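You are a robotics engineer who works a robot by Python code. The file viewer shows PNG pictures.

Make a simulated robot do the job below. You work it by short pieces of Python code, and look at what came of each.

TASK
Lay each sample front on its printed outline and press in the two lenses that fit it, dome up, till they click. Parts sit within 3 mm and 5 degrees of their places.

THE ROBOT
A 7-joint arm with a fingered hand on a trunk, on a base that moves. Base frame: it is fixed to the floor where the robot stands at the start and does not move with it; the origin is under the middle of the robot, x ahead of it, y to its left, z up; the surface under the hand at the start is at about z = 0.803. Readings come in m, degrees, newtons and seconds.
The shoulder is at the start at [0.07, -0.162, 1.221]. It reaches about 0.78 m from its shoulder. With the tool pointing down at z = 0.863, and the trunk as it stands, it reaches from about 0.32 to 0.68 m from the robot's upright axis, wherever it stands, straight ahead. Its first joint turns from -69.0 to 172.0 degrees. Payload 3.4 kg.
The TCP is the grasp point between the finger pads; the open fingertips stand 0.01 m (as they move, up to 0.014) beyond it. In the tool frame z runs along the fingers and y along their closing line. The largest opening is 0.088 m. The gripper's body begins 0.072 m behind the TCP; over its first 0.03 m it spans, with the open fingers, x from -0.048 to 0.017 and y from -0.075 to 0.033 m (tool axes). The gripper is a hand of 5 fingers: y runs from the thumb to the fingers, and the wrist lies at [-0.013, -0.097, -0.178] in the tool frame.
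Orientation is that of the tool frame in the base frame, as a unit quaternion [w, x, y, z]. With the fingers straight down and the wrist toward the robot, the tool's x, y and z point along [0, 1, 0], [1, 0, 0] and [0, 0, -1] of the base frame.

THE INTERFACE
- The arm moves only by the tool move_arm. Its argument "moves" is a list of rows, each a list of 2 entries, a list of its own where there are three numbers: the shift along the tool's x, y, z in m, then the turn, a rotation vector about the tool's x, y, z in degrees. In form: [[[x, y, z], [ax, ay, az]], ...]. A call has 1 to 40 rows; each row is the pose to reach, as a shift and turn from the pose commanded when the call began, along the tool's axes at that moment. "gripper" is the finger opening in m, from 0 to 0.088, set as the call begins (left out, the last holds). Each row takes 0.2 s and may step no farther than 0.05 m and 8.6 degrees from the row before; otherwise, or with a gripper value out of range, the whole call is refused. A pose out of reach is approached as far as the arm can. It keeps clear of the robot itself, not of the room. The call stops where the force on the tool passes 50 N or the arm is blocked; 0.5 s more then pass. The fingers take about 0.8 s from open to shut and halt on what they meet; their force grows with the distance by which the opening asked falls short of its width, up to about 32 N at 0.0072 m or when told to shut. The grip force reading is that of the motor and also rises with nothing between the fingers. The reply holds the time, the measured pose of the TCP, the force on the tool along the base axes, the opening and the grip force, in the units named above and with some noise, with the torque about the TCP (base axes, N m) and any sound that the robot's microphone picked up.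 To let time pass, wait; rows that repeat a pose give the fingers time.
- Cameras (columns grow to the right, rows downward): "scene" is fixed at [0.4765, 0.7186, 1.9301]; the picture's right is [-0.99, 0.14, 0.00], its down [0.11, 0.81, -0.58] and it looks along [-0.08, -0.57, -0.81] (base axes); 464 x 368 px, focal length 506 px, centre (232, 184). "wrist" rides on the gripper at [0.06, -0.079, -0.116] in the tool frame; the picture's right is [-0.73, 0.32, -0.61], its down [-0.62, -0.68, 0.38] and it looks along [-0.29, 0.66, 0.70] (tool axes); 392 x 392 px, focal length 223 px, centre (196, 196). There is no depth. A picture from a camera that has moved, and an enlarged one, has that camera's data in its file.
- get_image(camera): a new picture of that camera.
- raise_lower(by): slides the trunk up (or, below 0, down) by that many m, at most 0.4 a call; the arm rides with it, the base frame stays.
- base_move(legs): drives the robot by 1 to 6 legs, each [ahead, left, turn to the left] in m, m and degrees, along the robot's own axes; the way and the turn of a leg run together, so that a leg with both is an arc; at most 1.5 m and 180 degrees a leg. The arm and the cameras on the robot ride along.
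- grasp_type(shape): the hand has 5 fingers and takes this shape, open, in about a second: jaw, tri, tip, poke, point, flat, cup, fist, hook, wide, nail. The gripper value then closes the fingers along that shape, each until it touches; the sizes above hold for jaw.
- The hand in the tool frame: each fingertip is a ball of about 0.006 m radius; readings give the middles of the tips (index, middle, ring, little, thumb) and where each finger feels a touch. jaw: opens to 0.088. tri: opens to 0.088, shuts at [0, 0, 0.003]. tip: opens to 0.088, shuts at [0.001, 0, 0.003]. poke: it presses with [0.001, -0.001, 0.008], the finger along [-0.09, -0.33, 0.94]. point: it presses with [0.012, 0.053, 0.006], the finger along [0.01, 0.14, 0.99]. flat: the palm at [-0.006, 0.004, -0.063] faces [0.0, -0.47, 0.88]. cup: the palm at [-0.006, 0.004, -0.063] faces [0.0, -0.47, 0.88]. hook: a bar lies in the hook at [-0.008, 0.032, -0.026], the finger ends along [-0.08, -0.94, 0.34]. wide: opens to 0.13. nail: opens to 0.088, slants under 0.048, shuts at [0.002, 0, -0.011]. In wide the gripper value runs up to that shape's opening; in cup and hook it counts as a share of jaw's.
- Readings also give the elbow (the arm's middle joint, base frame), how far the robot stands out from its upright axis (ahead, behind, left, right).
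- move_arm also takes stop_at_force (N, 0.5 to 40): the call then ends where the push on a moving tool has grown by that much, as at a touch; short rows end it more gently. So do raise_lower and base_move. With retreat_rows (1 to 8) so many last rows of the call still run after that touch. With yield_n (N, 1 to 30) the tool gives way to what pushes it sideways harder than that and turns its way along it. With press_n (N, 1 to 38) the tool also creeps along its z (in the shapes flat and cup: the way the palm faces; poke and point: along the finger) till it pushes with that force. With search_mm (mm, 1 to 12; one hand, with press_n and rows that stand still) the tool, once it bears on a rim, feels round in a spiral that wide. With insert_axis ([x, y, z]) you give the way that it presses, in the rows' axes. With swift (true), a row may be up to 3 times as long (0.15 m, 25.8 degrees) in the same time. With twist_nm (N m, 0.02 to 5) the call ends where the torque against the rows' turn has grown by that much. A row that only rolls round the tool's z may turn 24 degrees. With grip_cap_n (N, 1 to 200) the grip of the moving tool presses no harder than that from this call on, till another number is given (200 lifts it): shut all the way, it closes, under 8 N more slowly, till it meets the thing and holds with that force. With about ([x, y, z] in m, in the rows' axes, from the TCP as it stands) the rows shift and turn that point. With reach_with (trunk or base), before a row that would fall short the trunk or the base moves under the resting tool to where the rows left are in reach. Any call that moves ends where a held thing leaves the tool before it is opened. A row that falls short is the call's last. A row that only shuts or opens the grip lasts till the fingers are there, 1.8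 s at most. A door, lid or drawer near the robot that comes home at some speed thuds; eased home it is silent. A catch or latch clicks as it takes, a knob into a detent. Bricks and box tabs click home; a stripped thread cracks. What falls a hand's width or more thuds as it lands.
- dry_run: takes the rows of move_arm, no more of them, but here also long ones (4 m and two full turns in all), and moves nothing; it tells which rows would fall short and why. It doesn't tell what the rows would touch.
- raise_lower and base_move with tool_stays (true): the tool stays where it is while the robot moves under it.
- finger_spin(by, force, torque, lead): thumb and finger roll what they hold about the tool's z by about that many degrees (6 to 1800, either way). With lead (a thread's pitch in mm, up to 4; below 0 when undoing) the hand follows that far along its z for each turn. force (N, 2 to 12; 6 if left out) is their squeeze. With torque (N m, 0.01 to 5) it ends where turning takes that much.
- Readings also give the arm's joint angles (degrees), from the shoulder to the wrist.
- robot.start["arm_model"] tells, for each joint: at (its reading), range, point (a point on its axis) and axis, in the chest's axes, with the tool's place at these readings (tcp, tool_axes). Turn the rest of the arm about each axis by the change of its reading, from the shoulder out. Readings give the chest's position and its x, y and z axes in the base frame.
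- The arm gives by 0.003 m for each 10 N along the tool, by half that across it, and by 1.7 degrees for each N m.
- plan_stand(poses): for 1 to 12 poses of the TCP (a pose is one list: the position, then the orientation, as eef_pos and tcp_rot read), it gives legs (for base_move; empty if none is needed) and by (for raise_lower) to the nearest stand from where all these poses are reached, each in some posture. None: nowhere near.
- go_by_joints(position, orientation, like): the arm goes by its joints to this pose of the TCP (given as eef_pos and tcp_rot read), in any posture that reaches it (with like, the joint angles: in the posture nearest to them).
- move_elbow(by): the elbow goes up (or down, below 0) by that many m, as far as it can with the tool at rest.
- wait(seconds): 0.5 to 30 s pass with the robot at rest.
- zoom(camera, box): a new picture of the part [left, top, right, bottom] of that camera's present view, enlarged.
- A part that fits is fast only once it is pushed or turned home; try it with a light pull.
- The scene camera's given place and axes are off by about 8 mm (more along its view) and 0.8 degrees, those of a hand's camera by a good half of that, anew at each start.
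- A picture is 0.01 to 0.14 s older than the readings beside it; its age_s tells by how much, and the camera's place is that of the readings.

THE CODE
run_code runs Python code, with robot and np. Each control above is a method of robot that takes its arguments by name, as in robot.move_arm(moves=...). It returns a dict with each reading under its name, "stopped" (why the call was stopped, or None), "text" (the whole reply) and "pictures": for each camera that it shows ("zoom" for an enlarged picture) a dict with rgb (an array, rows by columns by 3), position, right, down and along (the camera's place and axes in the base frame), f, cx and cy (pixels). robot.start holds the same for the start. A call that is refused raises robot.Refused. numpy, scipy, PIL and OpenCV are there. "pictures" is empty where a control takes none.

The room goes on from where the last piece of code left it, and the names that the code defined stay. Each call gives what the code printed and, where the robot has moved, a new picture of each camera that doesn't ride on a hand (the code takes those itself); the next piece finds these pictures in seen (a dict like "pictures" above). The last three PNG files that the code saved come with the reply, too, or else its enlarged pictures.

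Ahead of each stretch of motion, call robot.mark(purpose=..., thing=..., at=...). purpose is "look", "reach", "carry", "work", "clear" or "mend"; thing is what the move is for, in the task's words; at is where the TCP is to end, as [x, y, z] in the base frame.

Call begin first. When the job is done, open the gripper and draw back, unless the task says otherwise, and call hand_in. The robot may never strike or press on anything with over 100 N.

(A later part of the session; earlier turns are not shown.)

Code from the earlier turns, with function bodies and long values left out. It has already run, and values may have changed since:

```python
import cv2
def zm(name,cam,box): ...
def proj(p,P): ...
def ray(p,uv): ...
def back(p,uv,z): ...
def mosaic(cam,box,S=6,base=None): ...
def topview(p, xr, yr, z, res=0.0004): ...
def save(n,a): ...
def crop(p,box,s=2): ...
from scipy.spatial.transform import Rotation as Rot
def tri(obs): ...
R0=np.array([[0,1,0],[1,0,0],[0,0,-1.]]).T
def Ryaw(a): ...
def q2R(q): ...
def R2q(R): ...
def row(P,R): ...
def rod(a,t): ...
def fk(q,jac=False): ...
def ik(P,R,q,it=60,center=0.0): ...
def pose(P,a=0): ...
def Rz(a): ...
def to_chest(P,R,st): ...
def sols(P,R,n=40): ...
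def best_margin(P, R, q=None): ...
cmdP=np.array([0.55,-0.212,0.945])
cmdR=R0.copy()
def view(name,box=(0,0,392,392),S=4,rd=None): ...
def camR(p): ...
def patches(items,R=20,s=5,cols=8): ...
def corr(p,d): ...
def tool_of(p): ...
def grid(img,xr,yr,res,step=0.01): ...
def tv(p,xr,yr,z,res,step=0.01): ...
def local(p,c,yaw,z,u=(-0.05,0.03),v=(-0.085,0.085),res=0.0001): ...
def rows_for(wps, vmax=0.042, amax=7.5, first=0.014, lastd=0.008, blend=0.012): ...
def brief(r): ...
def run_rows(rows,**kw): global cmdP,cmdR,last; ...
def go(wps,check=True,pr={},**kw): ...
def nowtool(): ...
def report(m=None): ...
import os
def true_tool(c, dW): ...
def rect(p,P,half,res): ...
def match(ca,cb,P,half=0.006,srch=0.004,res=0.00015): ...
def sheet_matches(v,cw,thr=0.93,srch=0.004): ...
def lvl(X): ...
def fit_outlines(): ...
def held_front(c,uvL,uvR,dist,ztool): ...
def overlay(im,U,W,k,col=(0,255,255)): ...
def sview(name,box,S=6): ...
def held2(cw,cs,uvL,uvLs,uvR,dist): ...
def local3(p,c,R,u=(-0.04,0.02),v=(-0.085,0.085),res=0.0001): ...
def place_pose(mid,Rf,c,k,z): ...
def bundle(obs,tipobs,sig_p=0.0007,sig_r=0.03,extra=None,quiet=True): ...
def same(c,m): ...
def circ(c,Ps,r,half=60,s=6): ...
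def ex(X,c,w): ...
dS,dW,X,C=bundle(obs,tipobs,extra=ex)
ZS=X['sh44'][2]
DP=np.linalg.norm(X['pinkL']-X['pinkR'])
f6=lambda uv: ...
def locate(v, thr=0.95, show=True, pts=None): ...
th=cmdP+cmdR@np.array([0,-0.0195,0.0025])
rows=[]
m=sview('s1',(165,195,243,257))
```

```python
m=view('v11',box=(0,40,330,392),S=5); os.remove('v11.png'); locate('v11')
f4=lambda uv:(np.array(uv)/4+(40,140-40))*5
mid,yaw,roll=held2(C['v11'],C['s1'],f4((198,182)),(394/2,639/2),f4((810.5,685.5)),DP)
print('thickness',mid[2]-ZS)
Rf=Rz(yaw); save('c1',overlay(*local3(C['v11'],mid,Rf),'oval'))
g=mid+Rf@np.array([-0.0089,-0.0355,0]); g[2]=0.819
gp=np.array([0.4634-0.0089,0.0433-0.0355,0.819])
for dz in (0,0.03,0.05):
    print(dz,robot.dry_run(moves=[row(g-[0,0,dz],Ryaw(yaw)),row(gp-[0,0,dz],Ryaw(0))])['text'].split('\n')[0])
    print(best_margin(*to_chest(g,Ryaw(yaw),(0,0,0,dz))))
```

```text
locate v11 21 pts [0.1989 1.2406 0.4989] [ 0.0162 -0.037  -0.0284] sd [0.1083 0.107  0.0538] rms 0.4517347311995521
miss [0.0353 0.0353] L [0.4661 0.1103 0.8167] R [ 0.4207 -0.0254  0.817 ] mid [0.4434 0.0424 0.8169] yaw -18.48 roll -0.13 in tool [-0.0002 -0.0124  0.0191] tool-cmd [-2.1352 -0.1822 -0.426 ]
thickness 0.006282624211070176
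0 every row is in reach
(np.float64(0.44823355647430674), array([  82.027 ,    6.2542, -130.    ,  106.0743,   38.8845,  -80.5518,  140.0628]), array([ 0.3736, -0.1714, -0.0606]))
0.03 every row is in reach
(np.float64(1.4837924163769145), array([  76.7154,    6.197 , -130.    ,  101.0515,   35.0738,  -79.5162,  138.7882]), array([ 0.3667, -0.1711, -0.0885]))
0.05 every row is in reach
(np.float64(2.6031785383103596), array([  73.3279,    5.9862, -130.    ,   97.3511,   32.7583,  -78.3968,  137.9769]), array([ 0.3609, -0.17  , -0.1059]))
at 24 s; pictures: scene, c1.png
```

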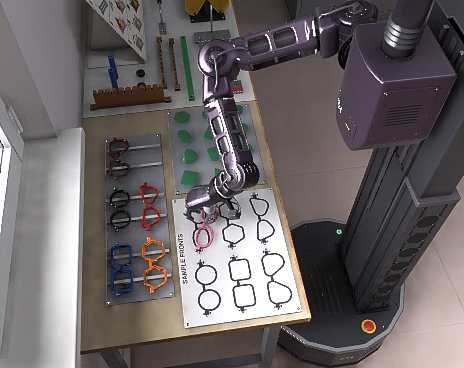

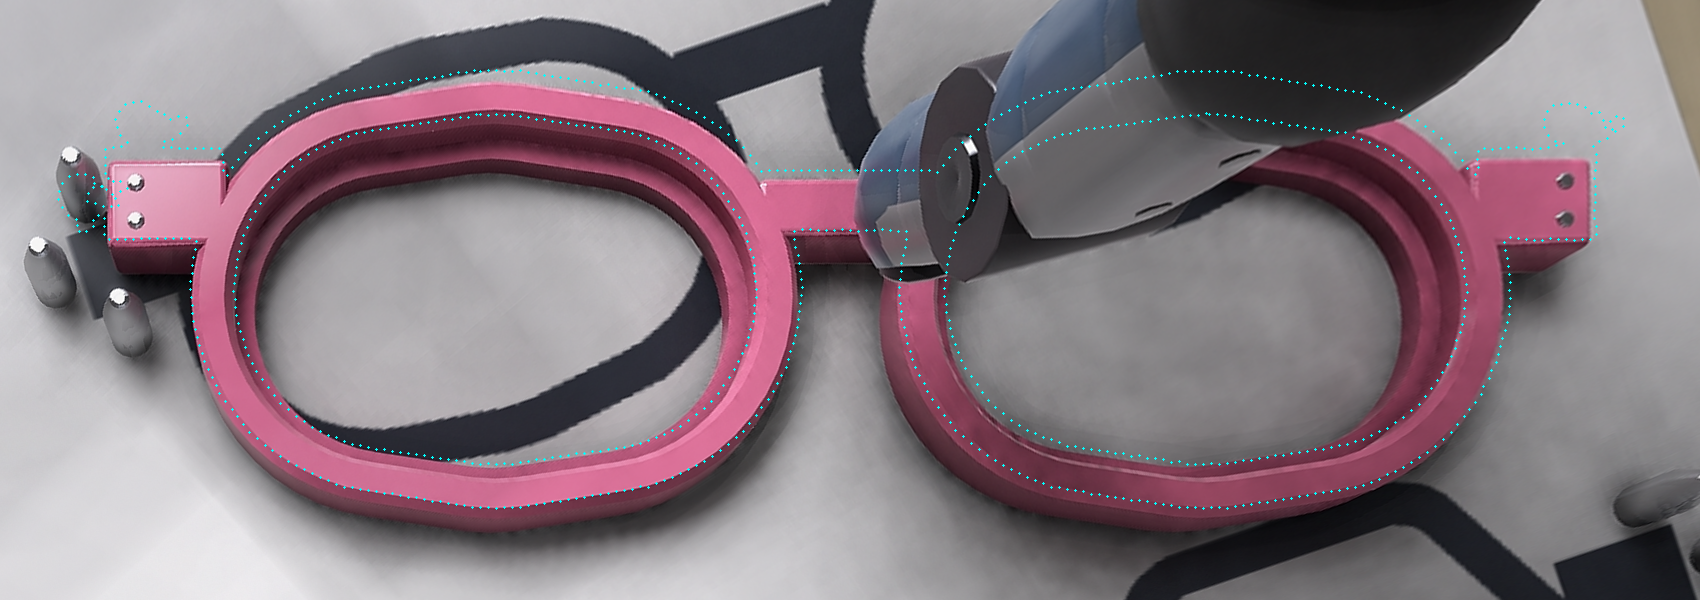

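```python
def Rp(yaw,pitch=0,roll=0): return Rot.from_euler('ZYX',[yaw,pitch,roll],degrees=True).as_matrix()@R0
robot.mark(purpose='mend',thing='pink sample front',at=[float(g[0]),float(g[1]),0.819])
r=robot.grasp_type(shape='tri'); last=r; print(r['fingertips'])
gT=g+Rf@np.array([0.0005,0.001,0]); gT[2]=0.8186
Rg=Rp(yaw,-1.3)
go([(gT+[0,0,0.017],Rg),(gT,Rg)],gripper=0.058,pr=dict(first=0.008,lastd=0.003,blend=0.004)); report(); print(last['fingertips'])
m=view('v8',box=(20,100,330,360),S=4)
```

```text
[[0.0065, 0.0483, 0.0018], [-0.0086, 0.0475, 0.0032], [-0.0206, -0.0063, -0.0464], [-0.0296, -0.0068, -0.0522], [-0.0006, -0.0495, 0.0009]]
clock 26.6 | eef_pos [0.4239, 0.0133, 0.8188] | ft_force [0.2, -0.6, -0.3] | finger_gap 0.0574 | gripper_force 0.1 | joint [82.6, 3.8, -132.1, 105.4, 39.1, -80.8, 142.8] | tips [0.0079, 0.0351, 0.0021] [-0.0003, -0.0359, 0.0021] | stopped None
   >> joints allow a turn about the tool's z of: [50.0, -360.0]
tool by camera - cmd (mm) [-0.5783 -0.4749  0.475 ] deg [ 0.1525  0.0232 -0.177 ] | reading-cmd [-0.5874  0.9335  0.2   ] [ 0.1386  0.0453 -0.1608]
[[0.0079, 0.0351, 0.0021], [-0.0075, 0.036, 0.0024], [-0.0206, -0.0063, -0.0464], [-0.0296, -0.0068, -0.0522], [-0.0003, -0.0359, 0.0021]]
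at 27 s; pictures: scene, v8.png
```

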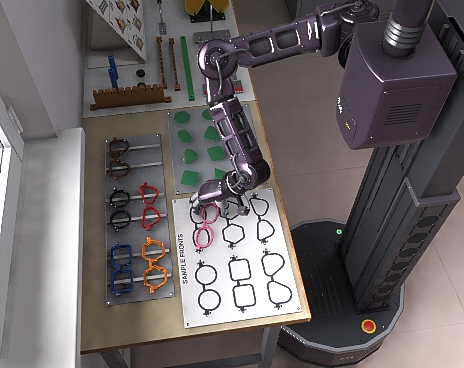

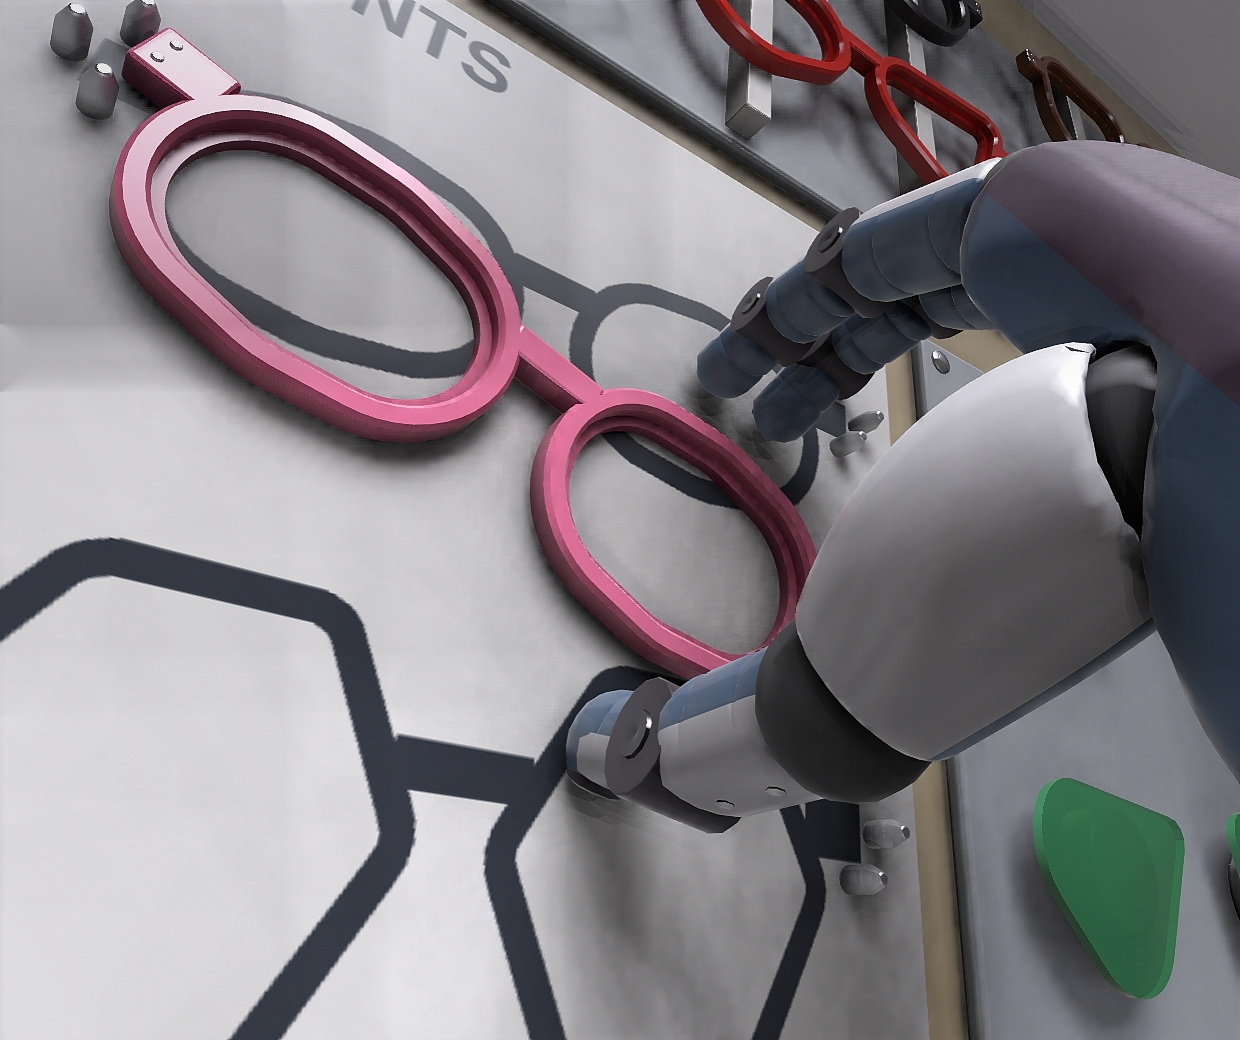

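```python
r=run_rows([row(cmdP,cmdR)],gripper=0.0,grip_cap_n=5); report(); print(last['fingertips'])
m=view('v12',box=(0,40,330,392),S=5); save('v12',m['rgb'][200:1400,100:1500]); locate('v12')
P,R=true_tool(C['v12'],dW); print('tool',P,'tips',[P+R@np.array(last['fingertips'][i]) for i in (0,1,4)])
```

```text
clock 28.0 | eef_pos [0.4234, 0.0131, 0.8198] | ft_force [-1.0, -0.8, 2.1] | finger_gap 0.0327 | gripper_force 4.9 | joint [82.6, 3.8, -132.0, 105.4, 39.1, -80.7, 142.7] | tips [0.007, 0.0194, 0.0029] [-0.0002, -0.0234, 0.0024] | stopped None
   >> mean force: [-0.03, 0.1, 1.15]
   >> touch: [[0.0064, 0.0189, 0.0053], [-0.0052, 0.0208, 0.0078], -, -, [-0.0023, -0.023, 0.0073]]
   >> joints allow a turn about the tool's z of: [50.0, -360.0]
tool by camera - cmd (mm) [-1.5775 -0.4443  1.0856] deg [ 0.1677 -0.1067 -0.0777] | reading-cmd [-1.0874  0.7335  1.2   ] [ 0.1386  0.0453 -0.1608]
[[0.007, 0.0194, 0.0029], [-0.007, 0.0212, 0.003], [-0.0205, -0.0054, -0.0472], [-0.0297, -0.0061, -0.0532], [-0.0002, -0.0234, 0.0024]]
locate v12 18 pts [-0.7069  0.0258 -0.2871] [-0.0335  0.0102  0.0368] sd [0.0756 0.0974 0.048 ] rms 0.4730151259770945
tool [0.4226 0.0126 0.8194] tips [array([0.4433, 0.013 , 0.817 ]), array([ 0.4405, -0.0008,  0.8169]), array([0.4004, 0.0198, 0.8165])]
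at 28 s; pictures: scene, v12.png
```

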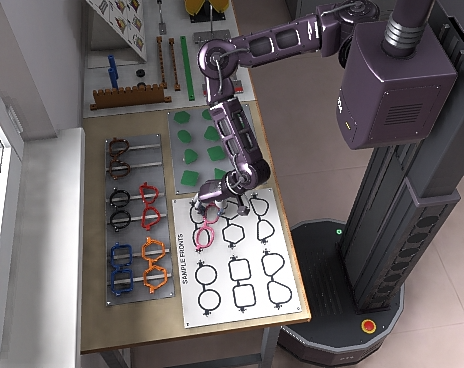

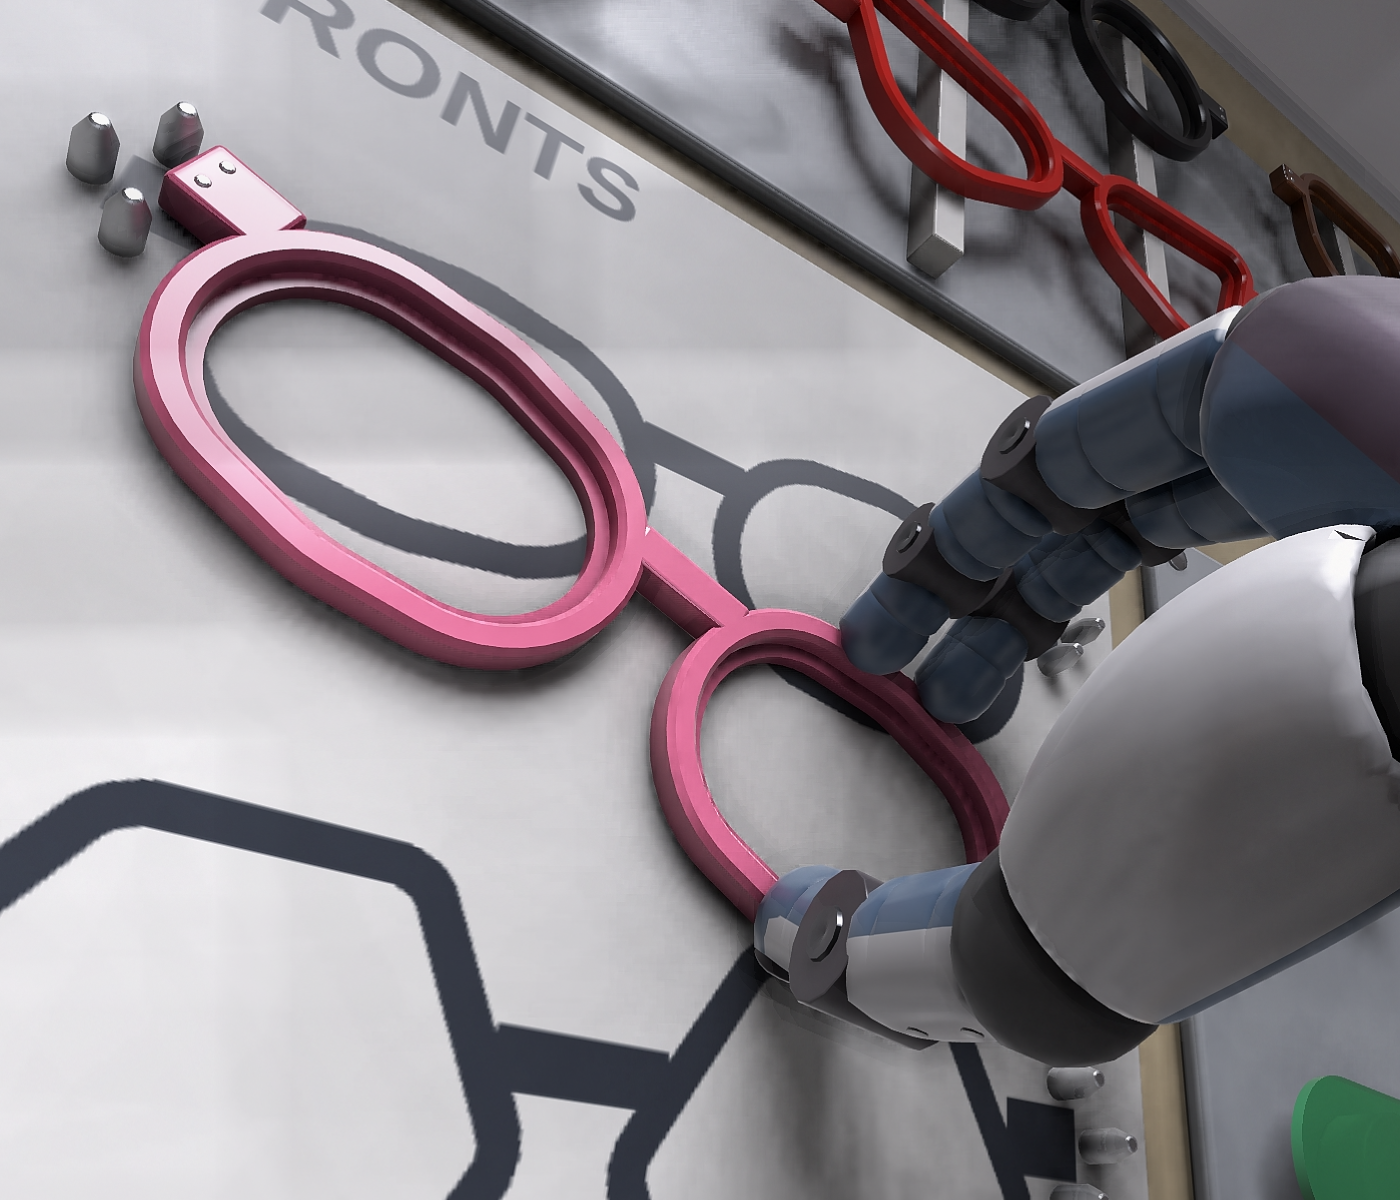

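```python
m=sview('s1',(175,185,253,247)); save('c1',cv2.resize(m['rgb'],None,fx=3.2,fy=3.2,interpolation=cv2.INTER_CUBIC))
vw=mosaic('wrist',[150,180,250,280],S=6); save('c2',cv2.resize((255*(vw['rgb']/255.)**0.7).astype(np.uint8),None,fx=2.2,fy=2.2,interpolation=cv2.INTER_CUBIC))
save('c3',overlay(*local3(C['v12'],mid,Rf),'oval'))
print(last['text'])
```

```text
clock: 28.0
eef_pos: [0.4234, 0.0131, 0.8198]
tcp_rot: [0.008, 0.812, 0.583, 0.007]
ft_force: [-1.0, -0.8, 2.1]
mean force: [-0.03, 0.1, 1.15]
torque: [0.0, 0.01, 0.0]
finger_gap: 0.0327
gripper_force: 4.9
shape: tri
fingertips: [[0.007, 0.0194, 0.0029], [-0.007, 0.0212, 0.003], [-0.0205, -0.0054, -0.0472], [-0.0297, -0.0061, -0.0532], [-0.0002, -0.0234, 0.0024]]
touch: [[0.0064, 0.0189, 0.0053], [-0.0052, 0.0208, 0.0078], -, -, [-0.0023, -0.023, 0.0073]]
joint angles: [82.6, 3.8, -132.0, 105.4, 39.1, -80.7, 142.7]
elbow: [0.3748, -0.161, 1.166]
joints allow a turn about the tool's z of: [50.0, -360.0]
trunk travel left (down, up): [-0.707, 0.233]
robot x, y, heading: [-0.0021, -0.0023, -0.1]
stands out: [0.473, 0.261, 0.261, 0.261]
chest position: [0.0012, -0.0009, 1.2217]
chest axes: [[1.0, 0.0, -0.0005], [0.0, 1.0, 0.0008], [0.0005, -0.0008, 1.0]]
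at 28 s; pictures: c1.png, c2.png, c3.png
```

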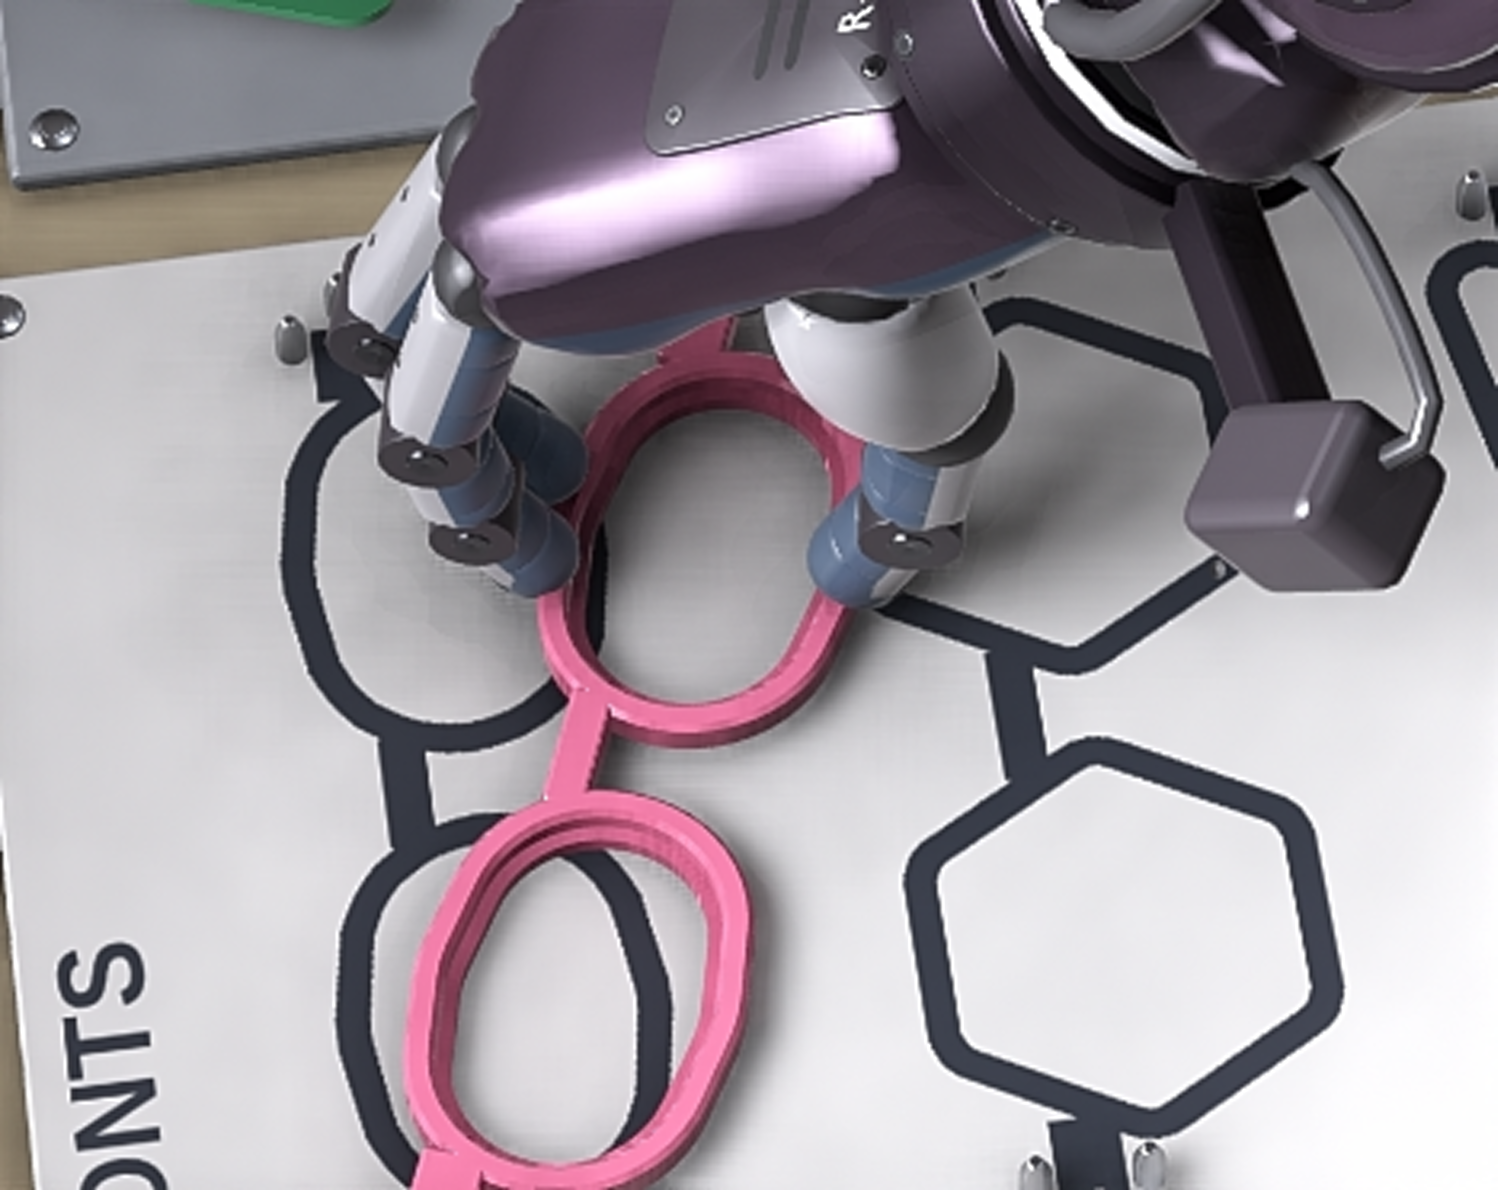

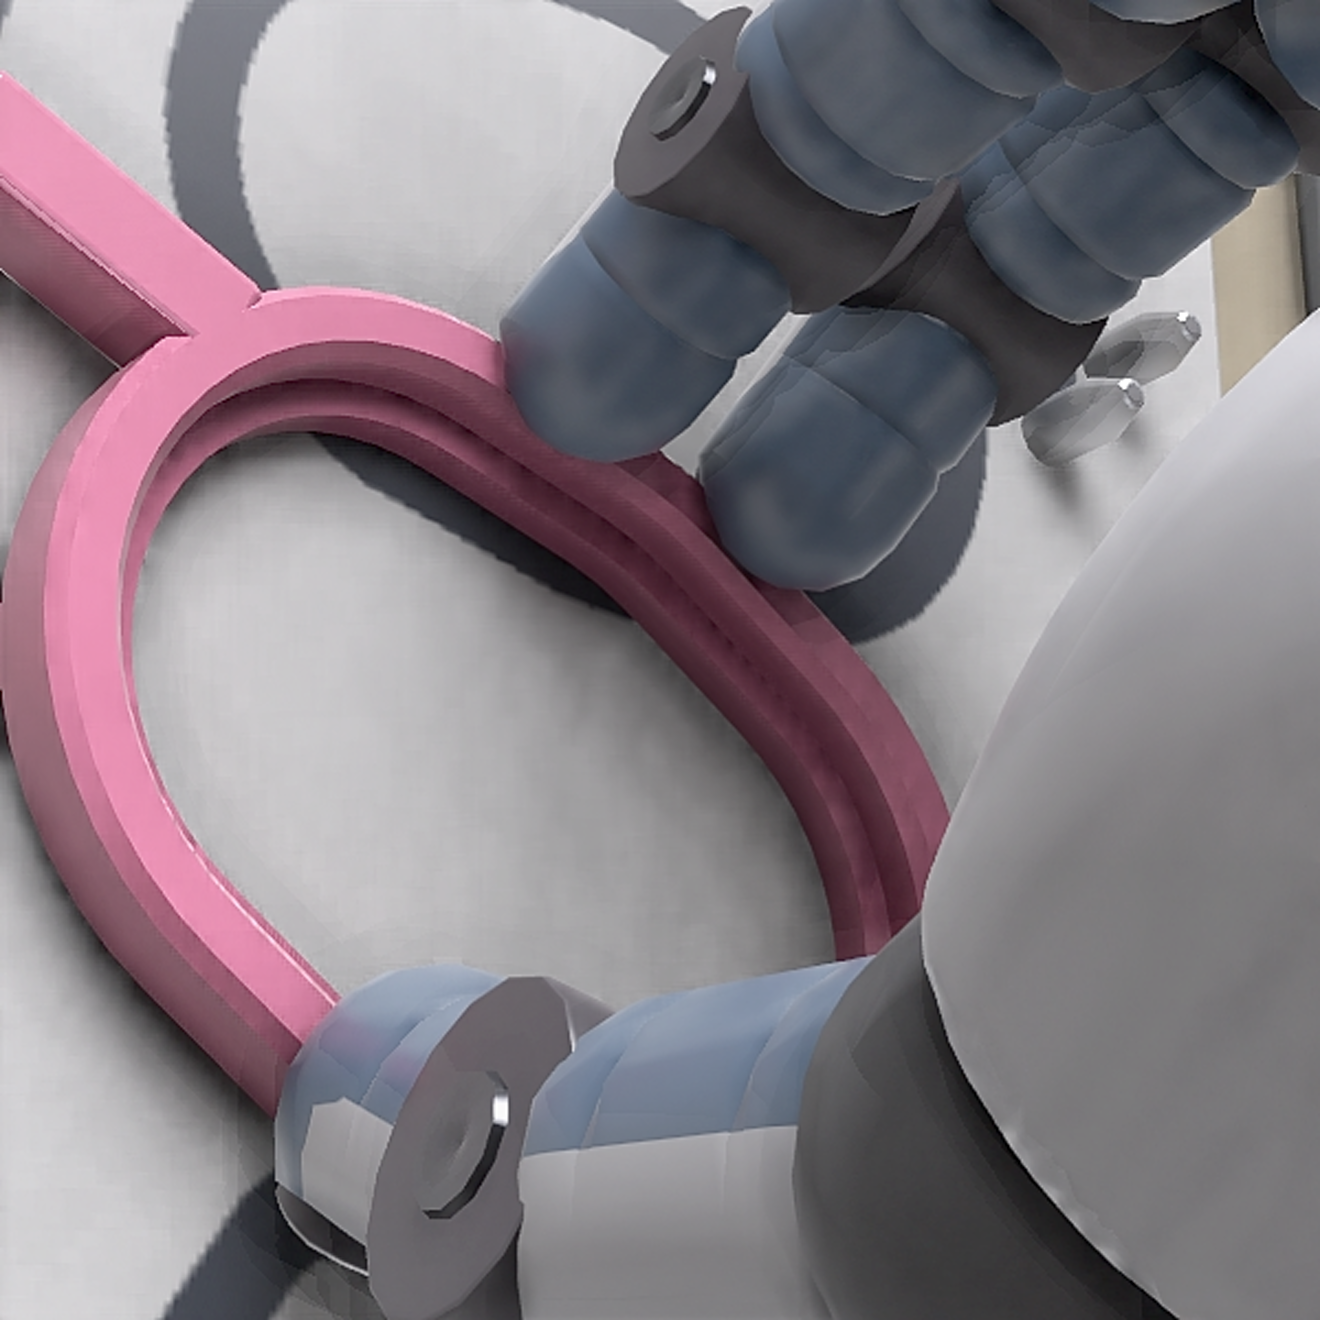

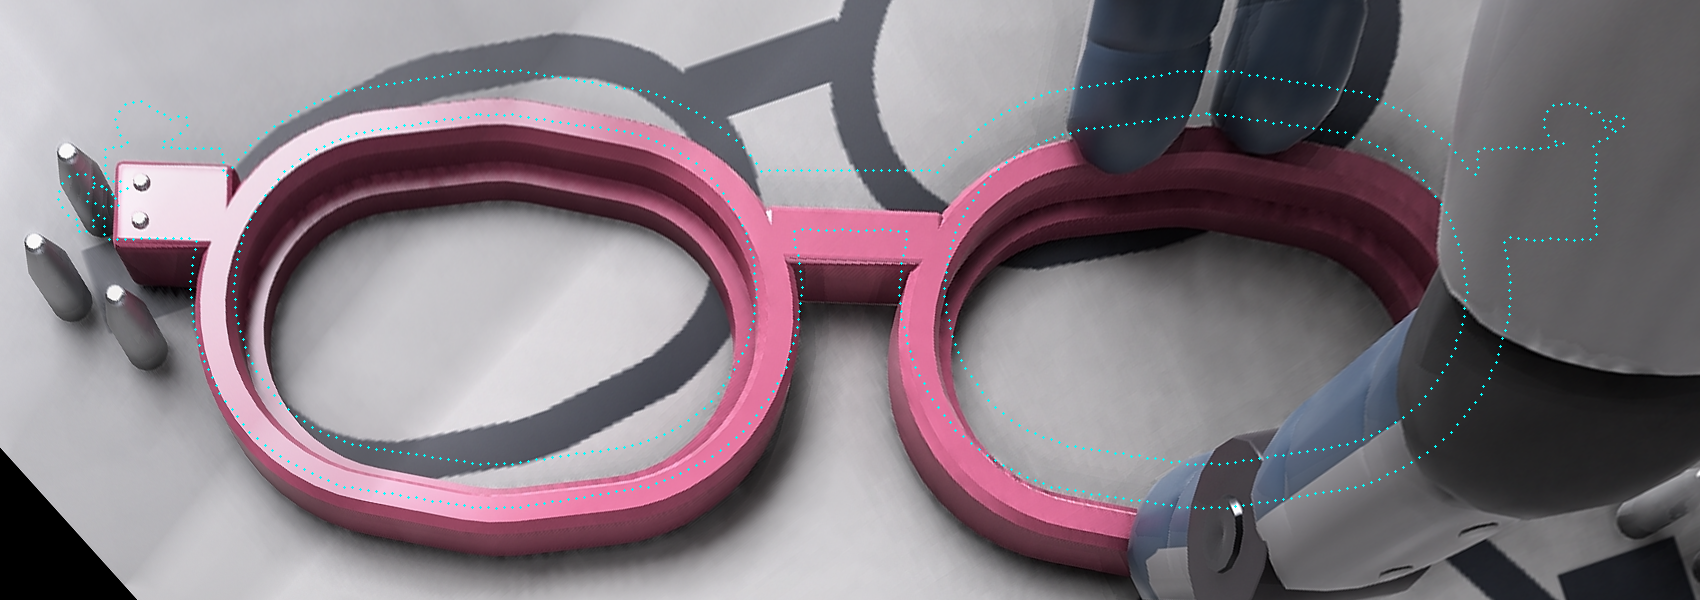

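```python
cw=same(C['v12'],vw)
P,R=true_tool(C['v12'],dW)
for nm,a,b in [('index',(612,358),(537,552)),('middle',(815,480),(545,460)),('thumb',(392,1085),(848,567)),('bridgeR far',(262,293),(576,690)),]:
    Q,e=tri([(cw,np.array(a)/2.2),(C['s1'],np.array(b)/3.2)]); print(nm,Q,e*1e3,'tool',R.T@(Q-P),'above sheet',(Q[2]-ZS)*1e3)
for nm,a in [('far outer top',(665,452)),('far inner top',(640,470)),('near outer top',(305,1040))]:
    Q=back(cw,np.array(a)/2.2,ZS+0.006); print(nm,R.T@(Q-P))
```

```text
index [0.4423 0.014  0.8195] [0.0932 0.0932] tool [0.0076 0.0182 0.0004] above sheet 8.89186089304783
middle [0.4396 0.0002 0.8204] [0.1193 0.1193] tool [-0.0063  0.0201 -0.0005] above sheet 9.807958770385316
thumb [0.4013 0.0222 0.8183] [0.4429 0.4429] tool [ 0.0023 -0.0233  0.0006] above sheet 7.705127699916492
bridgeR far [0.4395 0.0341 0.8162] [0.2023 0.2023] tool [0.0257 0.0091 0.0035] above sheet 5.578784708240581
far outer top [0.0009 0.0179 0.0032]
far inner top [0.002  0.0158 0.0032]
near outer top [ 0.0068 -0.0233  0.0023]
at 28 s; pictures: none, as the robot has not moved
```

```python
Rg=Rp(-18.5,0.3)
Pn=cmdP+cmdR@np.array([0,-0.002,0]); Pn[2]=0.8195
rows=[row(cmdP+[0,0,0.001],cmdR),row(Pn,Rg),row(Pn,Rg),row(Pn-[0,0,0.0015],Rg)]
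print(robot.dry_run(moves=rows)['text'][:200])
run_rows(rows,gripper=0.058); report()
z0=cmdP.copy()
r=run_rows([row(cmdP,cmdR)]*3,press_n=3); report(); print(last['fingertips'])
m=view('v12',box=(0,40,330,392),S=5); save('v12',m['rgb'][200:1400,100:1500]); locate('v12')
P,R=true_tool(C['v12'],dW); print('tool',P,'tips',[P+R@np.array(last['fingertips'][i]) for i in (0,1,4)])
```

```text
every row is in reach
fingertips at the last pose, as now bent (base frame): [[0.443, 0.014, 0.815], [0.44, 0.0, 0.815], [0.41, -0.005, 0.866], [0.407, -0.013, 0.871], [0.401, 0.02, 0.816]]
clock 29.9 | eef_pos [0.4218, 0.0134, 0.8174] | ft_force [-0.4, 0.8, 4.0] | finger_gap 0.0577 | gripper_force 0.1 | joint [82.5, 4.3, -131.6, 105.2, 39.9, -79.7, 141.7] | tips [0.0066, 0.0348, 0.0035] [-0.0008, -0.0358, 0.0021] | stopped None
   >> touch: [-, [-0.0092, 0.0339, 0.0102], -, -, -]
   >> joints allow a turn about the tool's z of: [60.0, -360.0]
tool by camera - cmd (mm) [-0.7388 -0.6245  0.285 ] deg [-0.226  -0.1801 -0.0374] | reading-cmd [-0.791   0.3996 -0.6   ] [-0.1625 -0.1913 -0.1446]
clock 30.7 | eef_pos [0.4213, 0.0135, 0.8175] | ft_force [-0.5, 1.1, 4.4] | finger_gap 0.058 | gripper_force 0.0 | joint [82.5, 4.3, -131.6, 105.3, 39.9, -79.8, 141.7] | tips [0.0066, 0.0348, 0.0035] [-0.0008, -0.0358, 0.0021] | stopped None
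   >> mean force: [-0.72, 1.18, 3.18]
   >> touch: [-, [-0.0096, 0.035, 0.0104], -, -, -]
   >> joints allow a turn about the tool's z of: [50.0, -360.0]
tool by camera - cmd (mm) [-0.1141 -0.0961 -1.1683] deg [-0.1222 -0.2776 -0.018 ] | reading-cmd [-1.291   0.4996 -0.5   ] [-0.2552 -0.2584 -0.0513]
[[0.0066, 0.0348, 0.0035], [-0.007, 0.0349, 0.0028], [-0.0206, -0.0063, -0.0465], [-0.0304, -0.0075, -0.0523], [-0.0008, -0.0358, 0.0021]]
locate v12 17 pts [ 0.8029  1.6067 -1.8653] [-0.0113  0.0049  0.0153] sd [0.0723 0.084  0.0581] rms 0.7338024167800309
tool [0.4202 0.0126 0.818 ] tips [array([0.4553, 0.0077, 0.8145]), array([ 0.451 , -0.0052,  0.8152]), array([0.386 , 0.0232, 0.8159])]
at 31 s; pictures: scene, v12.png
```

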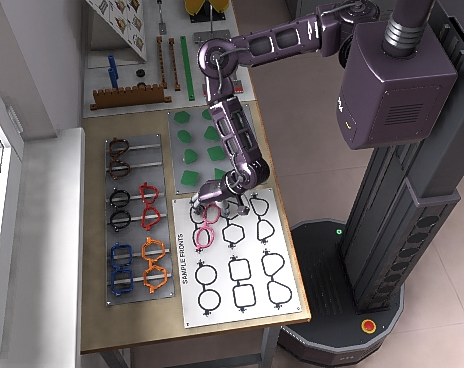

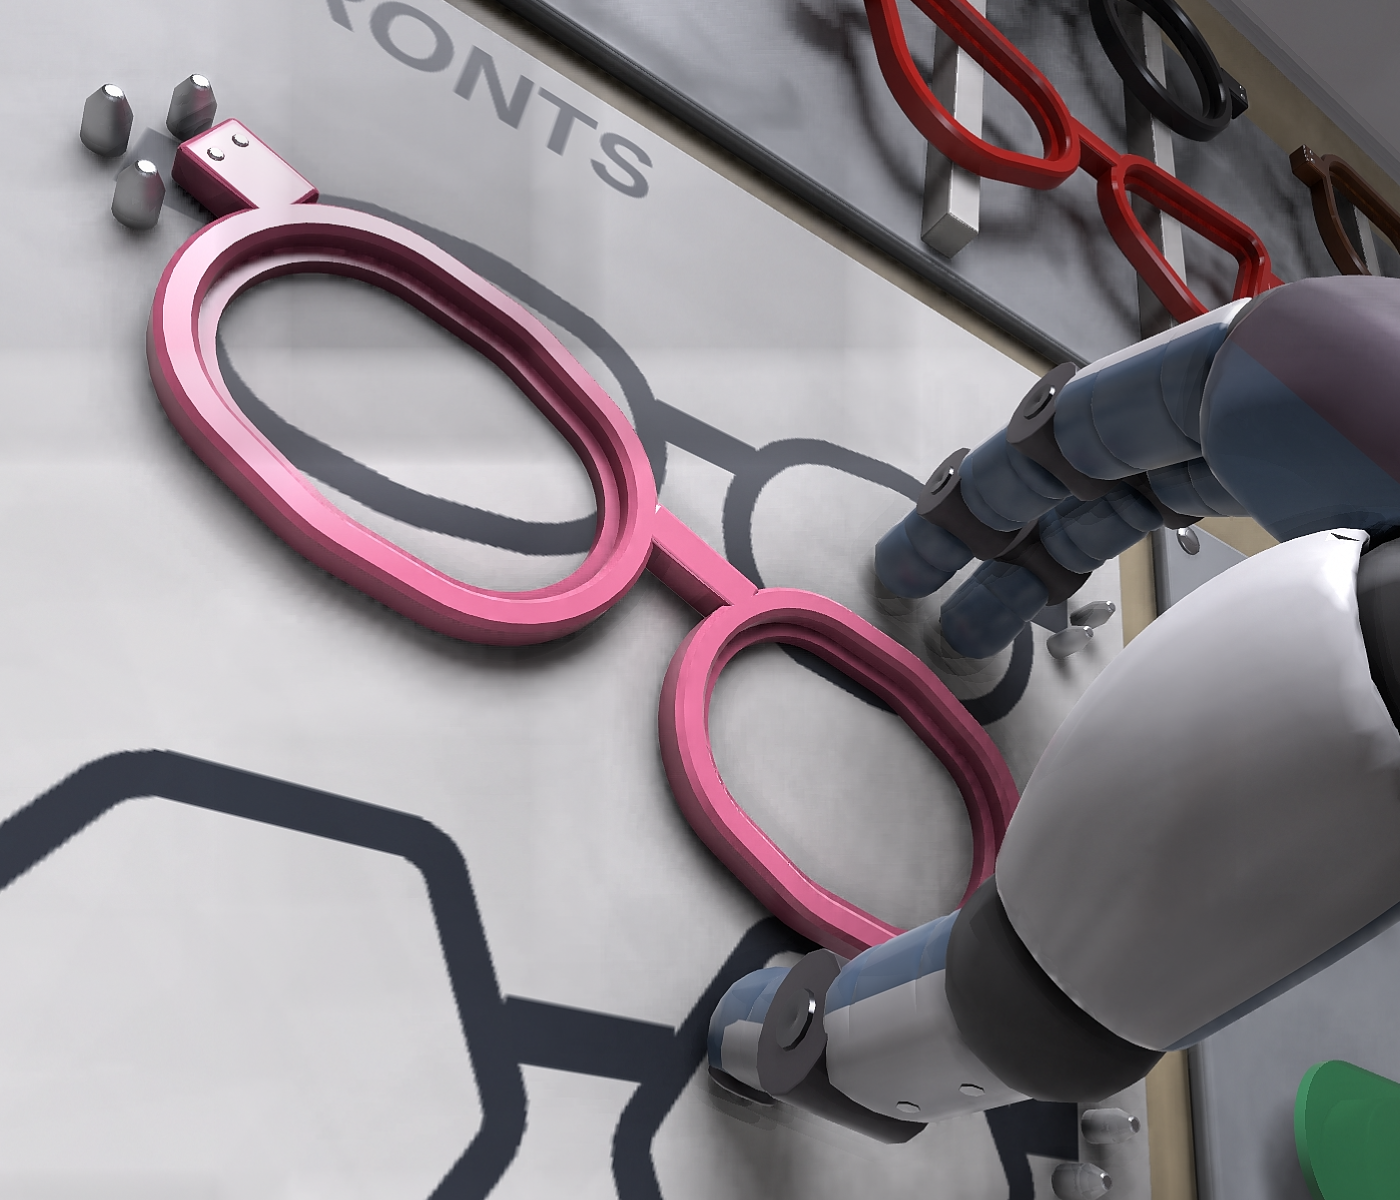

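```python
m=sview('s1',(175,185,253,247))
vw=mosaic('wrist',[140,160,250,300],S=6); cw=same(C['v12'],vw)
tp=[P+R@np.array(last['fingertips'][i]) for i in (0,1,4)]
save('c1',np.vstack([circ(cw,tp,0.0057,half=75,s=4),circ(C['s1'],tp,0.0057,half=30,s=10)]))
print([proj(cw,t) for t in tp],[proj(C['s1'],t) for t in tp])
```

```text
[array([369.6548, 203.2184]), array([447.419 , 264.8834]), array([209.6797, 748.9002])] [array([136.8148, 169.8582]), array([143.2419, 142.7814]), array([300.751 , 178.8909])]
at 31 s; pictures: c1.png
```

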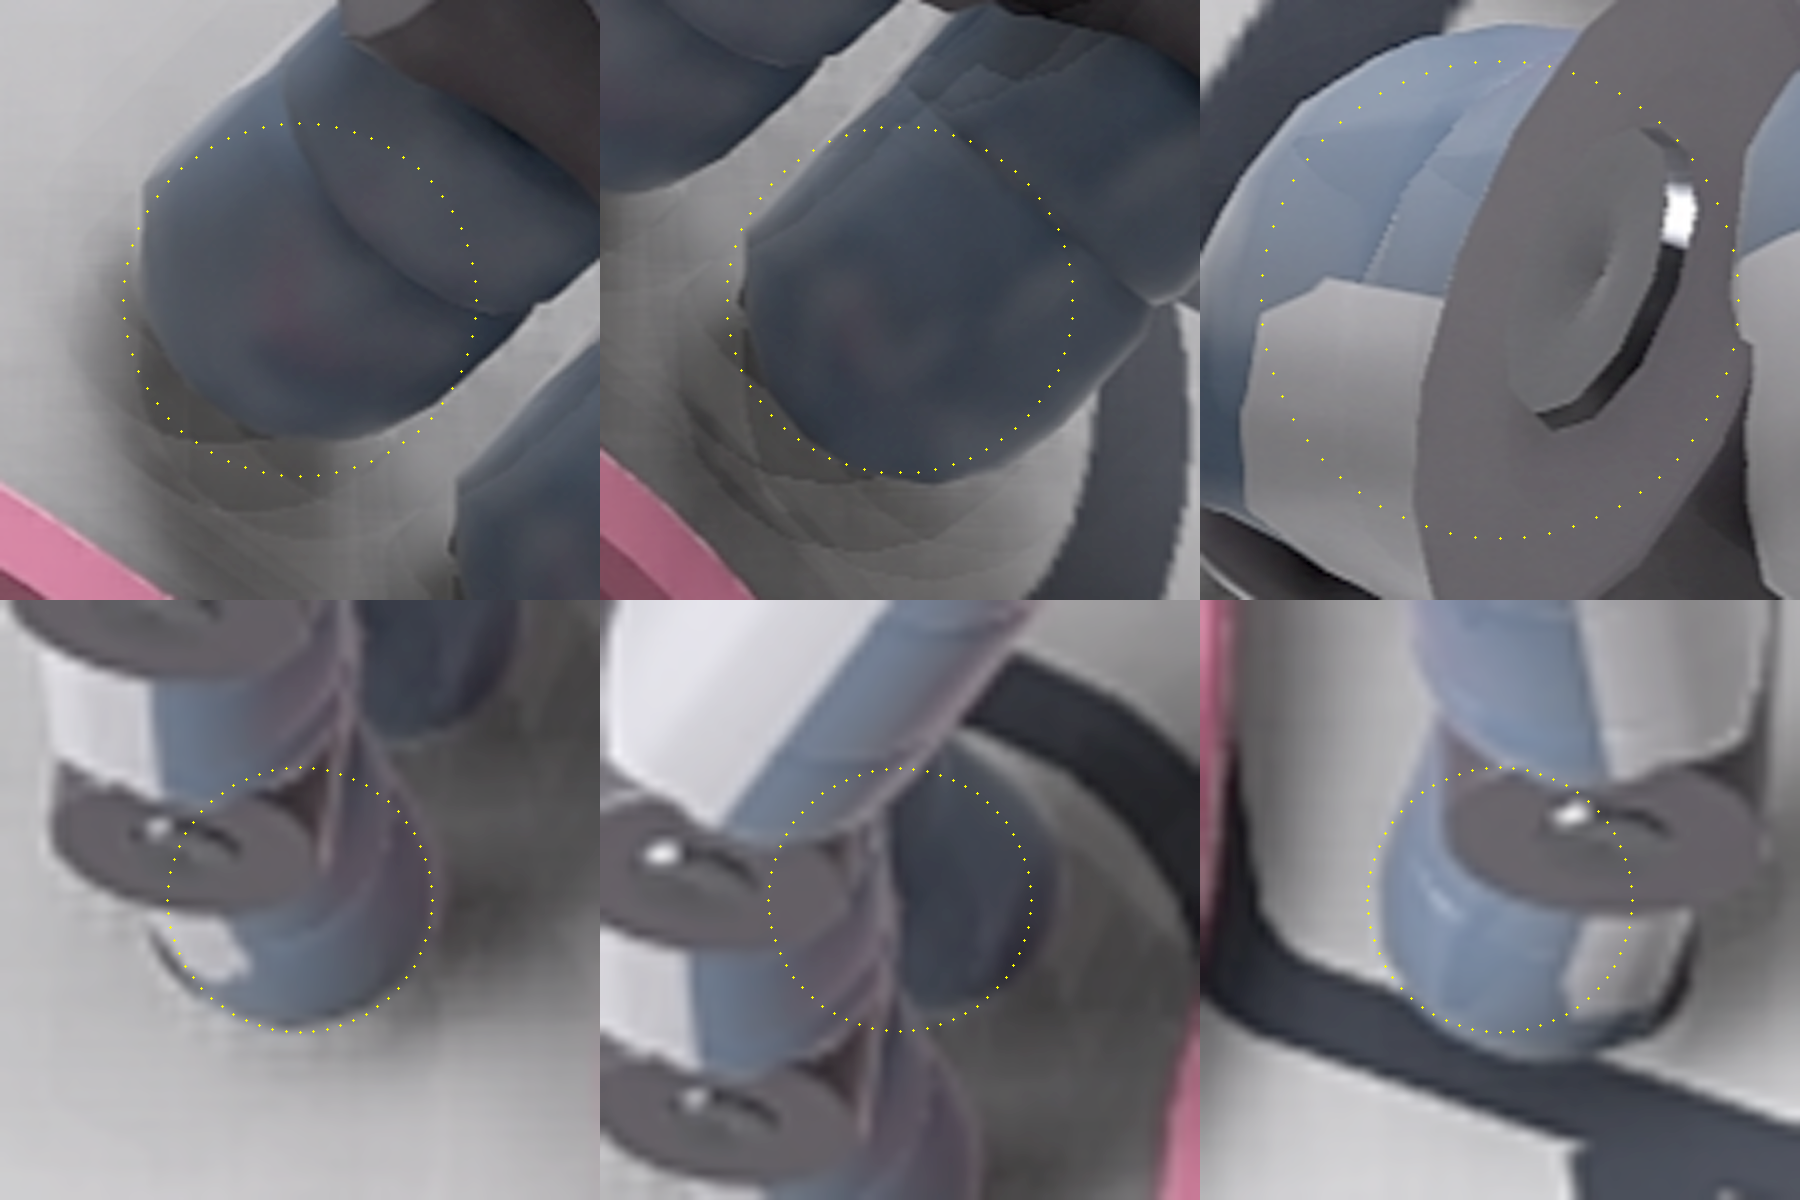

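```python
r=run_rows([row(cmdP,cmdR)]*2,press_n=3,gripper=0.0,grip_cap_n=4); report(); print(last['fingertips'])
m=view('v12',box=(0,40,330,392),S=5); save('v12',m['rgb'][200:1400,100:1500]); locate('v12')
P,R=true_tool(C['v12'],dW); print('tool',P,'tips',[P+R@np.array(last['fingertips'][i]) for i in (0,1,4)])
m=sview('s1',(175,185,253,247)); save('c1',cv2.resize(m['rgb'],None,fx=2.5,fy=2.5,interpolation=cv2.INTER_CUBIC))
```

```text
clock 32.3 | eef_pos [0.4217, 0.0131, 0.8177] | ft_force [0.8, 0.5, 3.4] | finger_gap 0.0354 | gripper_force 4.1 | joint [82.5, 4.4, -131.5, 105.3, 40.0, -79.7, 141.6] | tips [0.0073, 0.0232, 0.0037] [0.0005, -0.0234, 0.0019] | stopped None
   >> mean force: [0.27, 0.06, 3.11]
   >> touch: [[0.0067, 0.02, 0.0041], [-0.0067, 0.0198, 0.0037], -, -, [-0.0003, -0.0222, 0.0038]]
   >> joints allow a turn about the tool's z of: [60.0, -360.0]
tool by camera - cmd (mm) [-1.3262 -0.0116  0.8788] deg [-0.0199 -0.0639 -0.145 ] | reading-cmd [-0.891   0.0996 -0.3   ] [-0.1362 -0.0316 -0.0514]
[[0.0073, 0.0232, 0.0037], [-0.0072, 0.0228, 0.0032], [-0.0206, -0.0063, -0.0496], [-0.03, -0.0071, -0.0539], [0.0005, -0.0234, 0.0019]]
locate v12 20 pts [0.2209 1.335  0.5497] [ 0.0561 -0.0085 -0.009 ] sd [0.0728 0.0933 0.0409] rms 0.6509245934451521
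tool [0.4206 0.0121 0.8181] tips [array([0.4449, 0.0116, 0.8144]), array([ 0.4399, -0.002 ,  0.8149]), array([0.3986, 0.02  , 0.8163])]
at 32 s; pictures: scene, v12.png, c1.png
```

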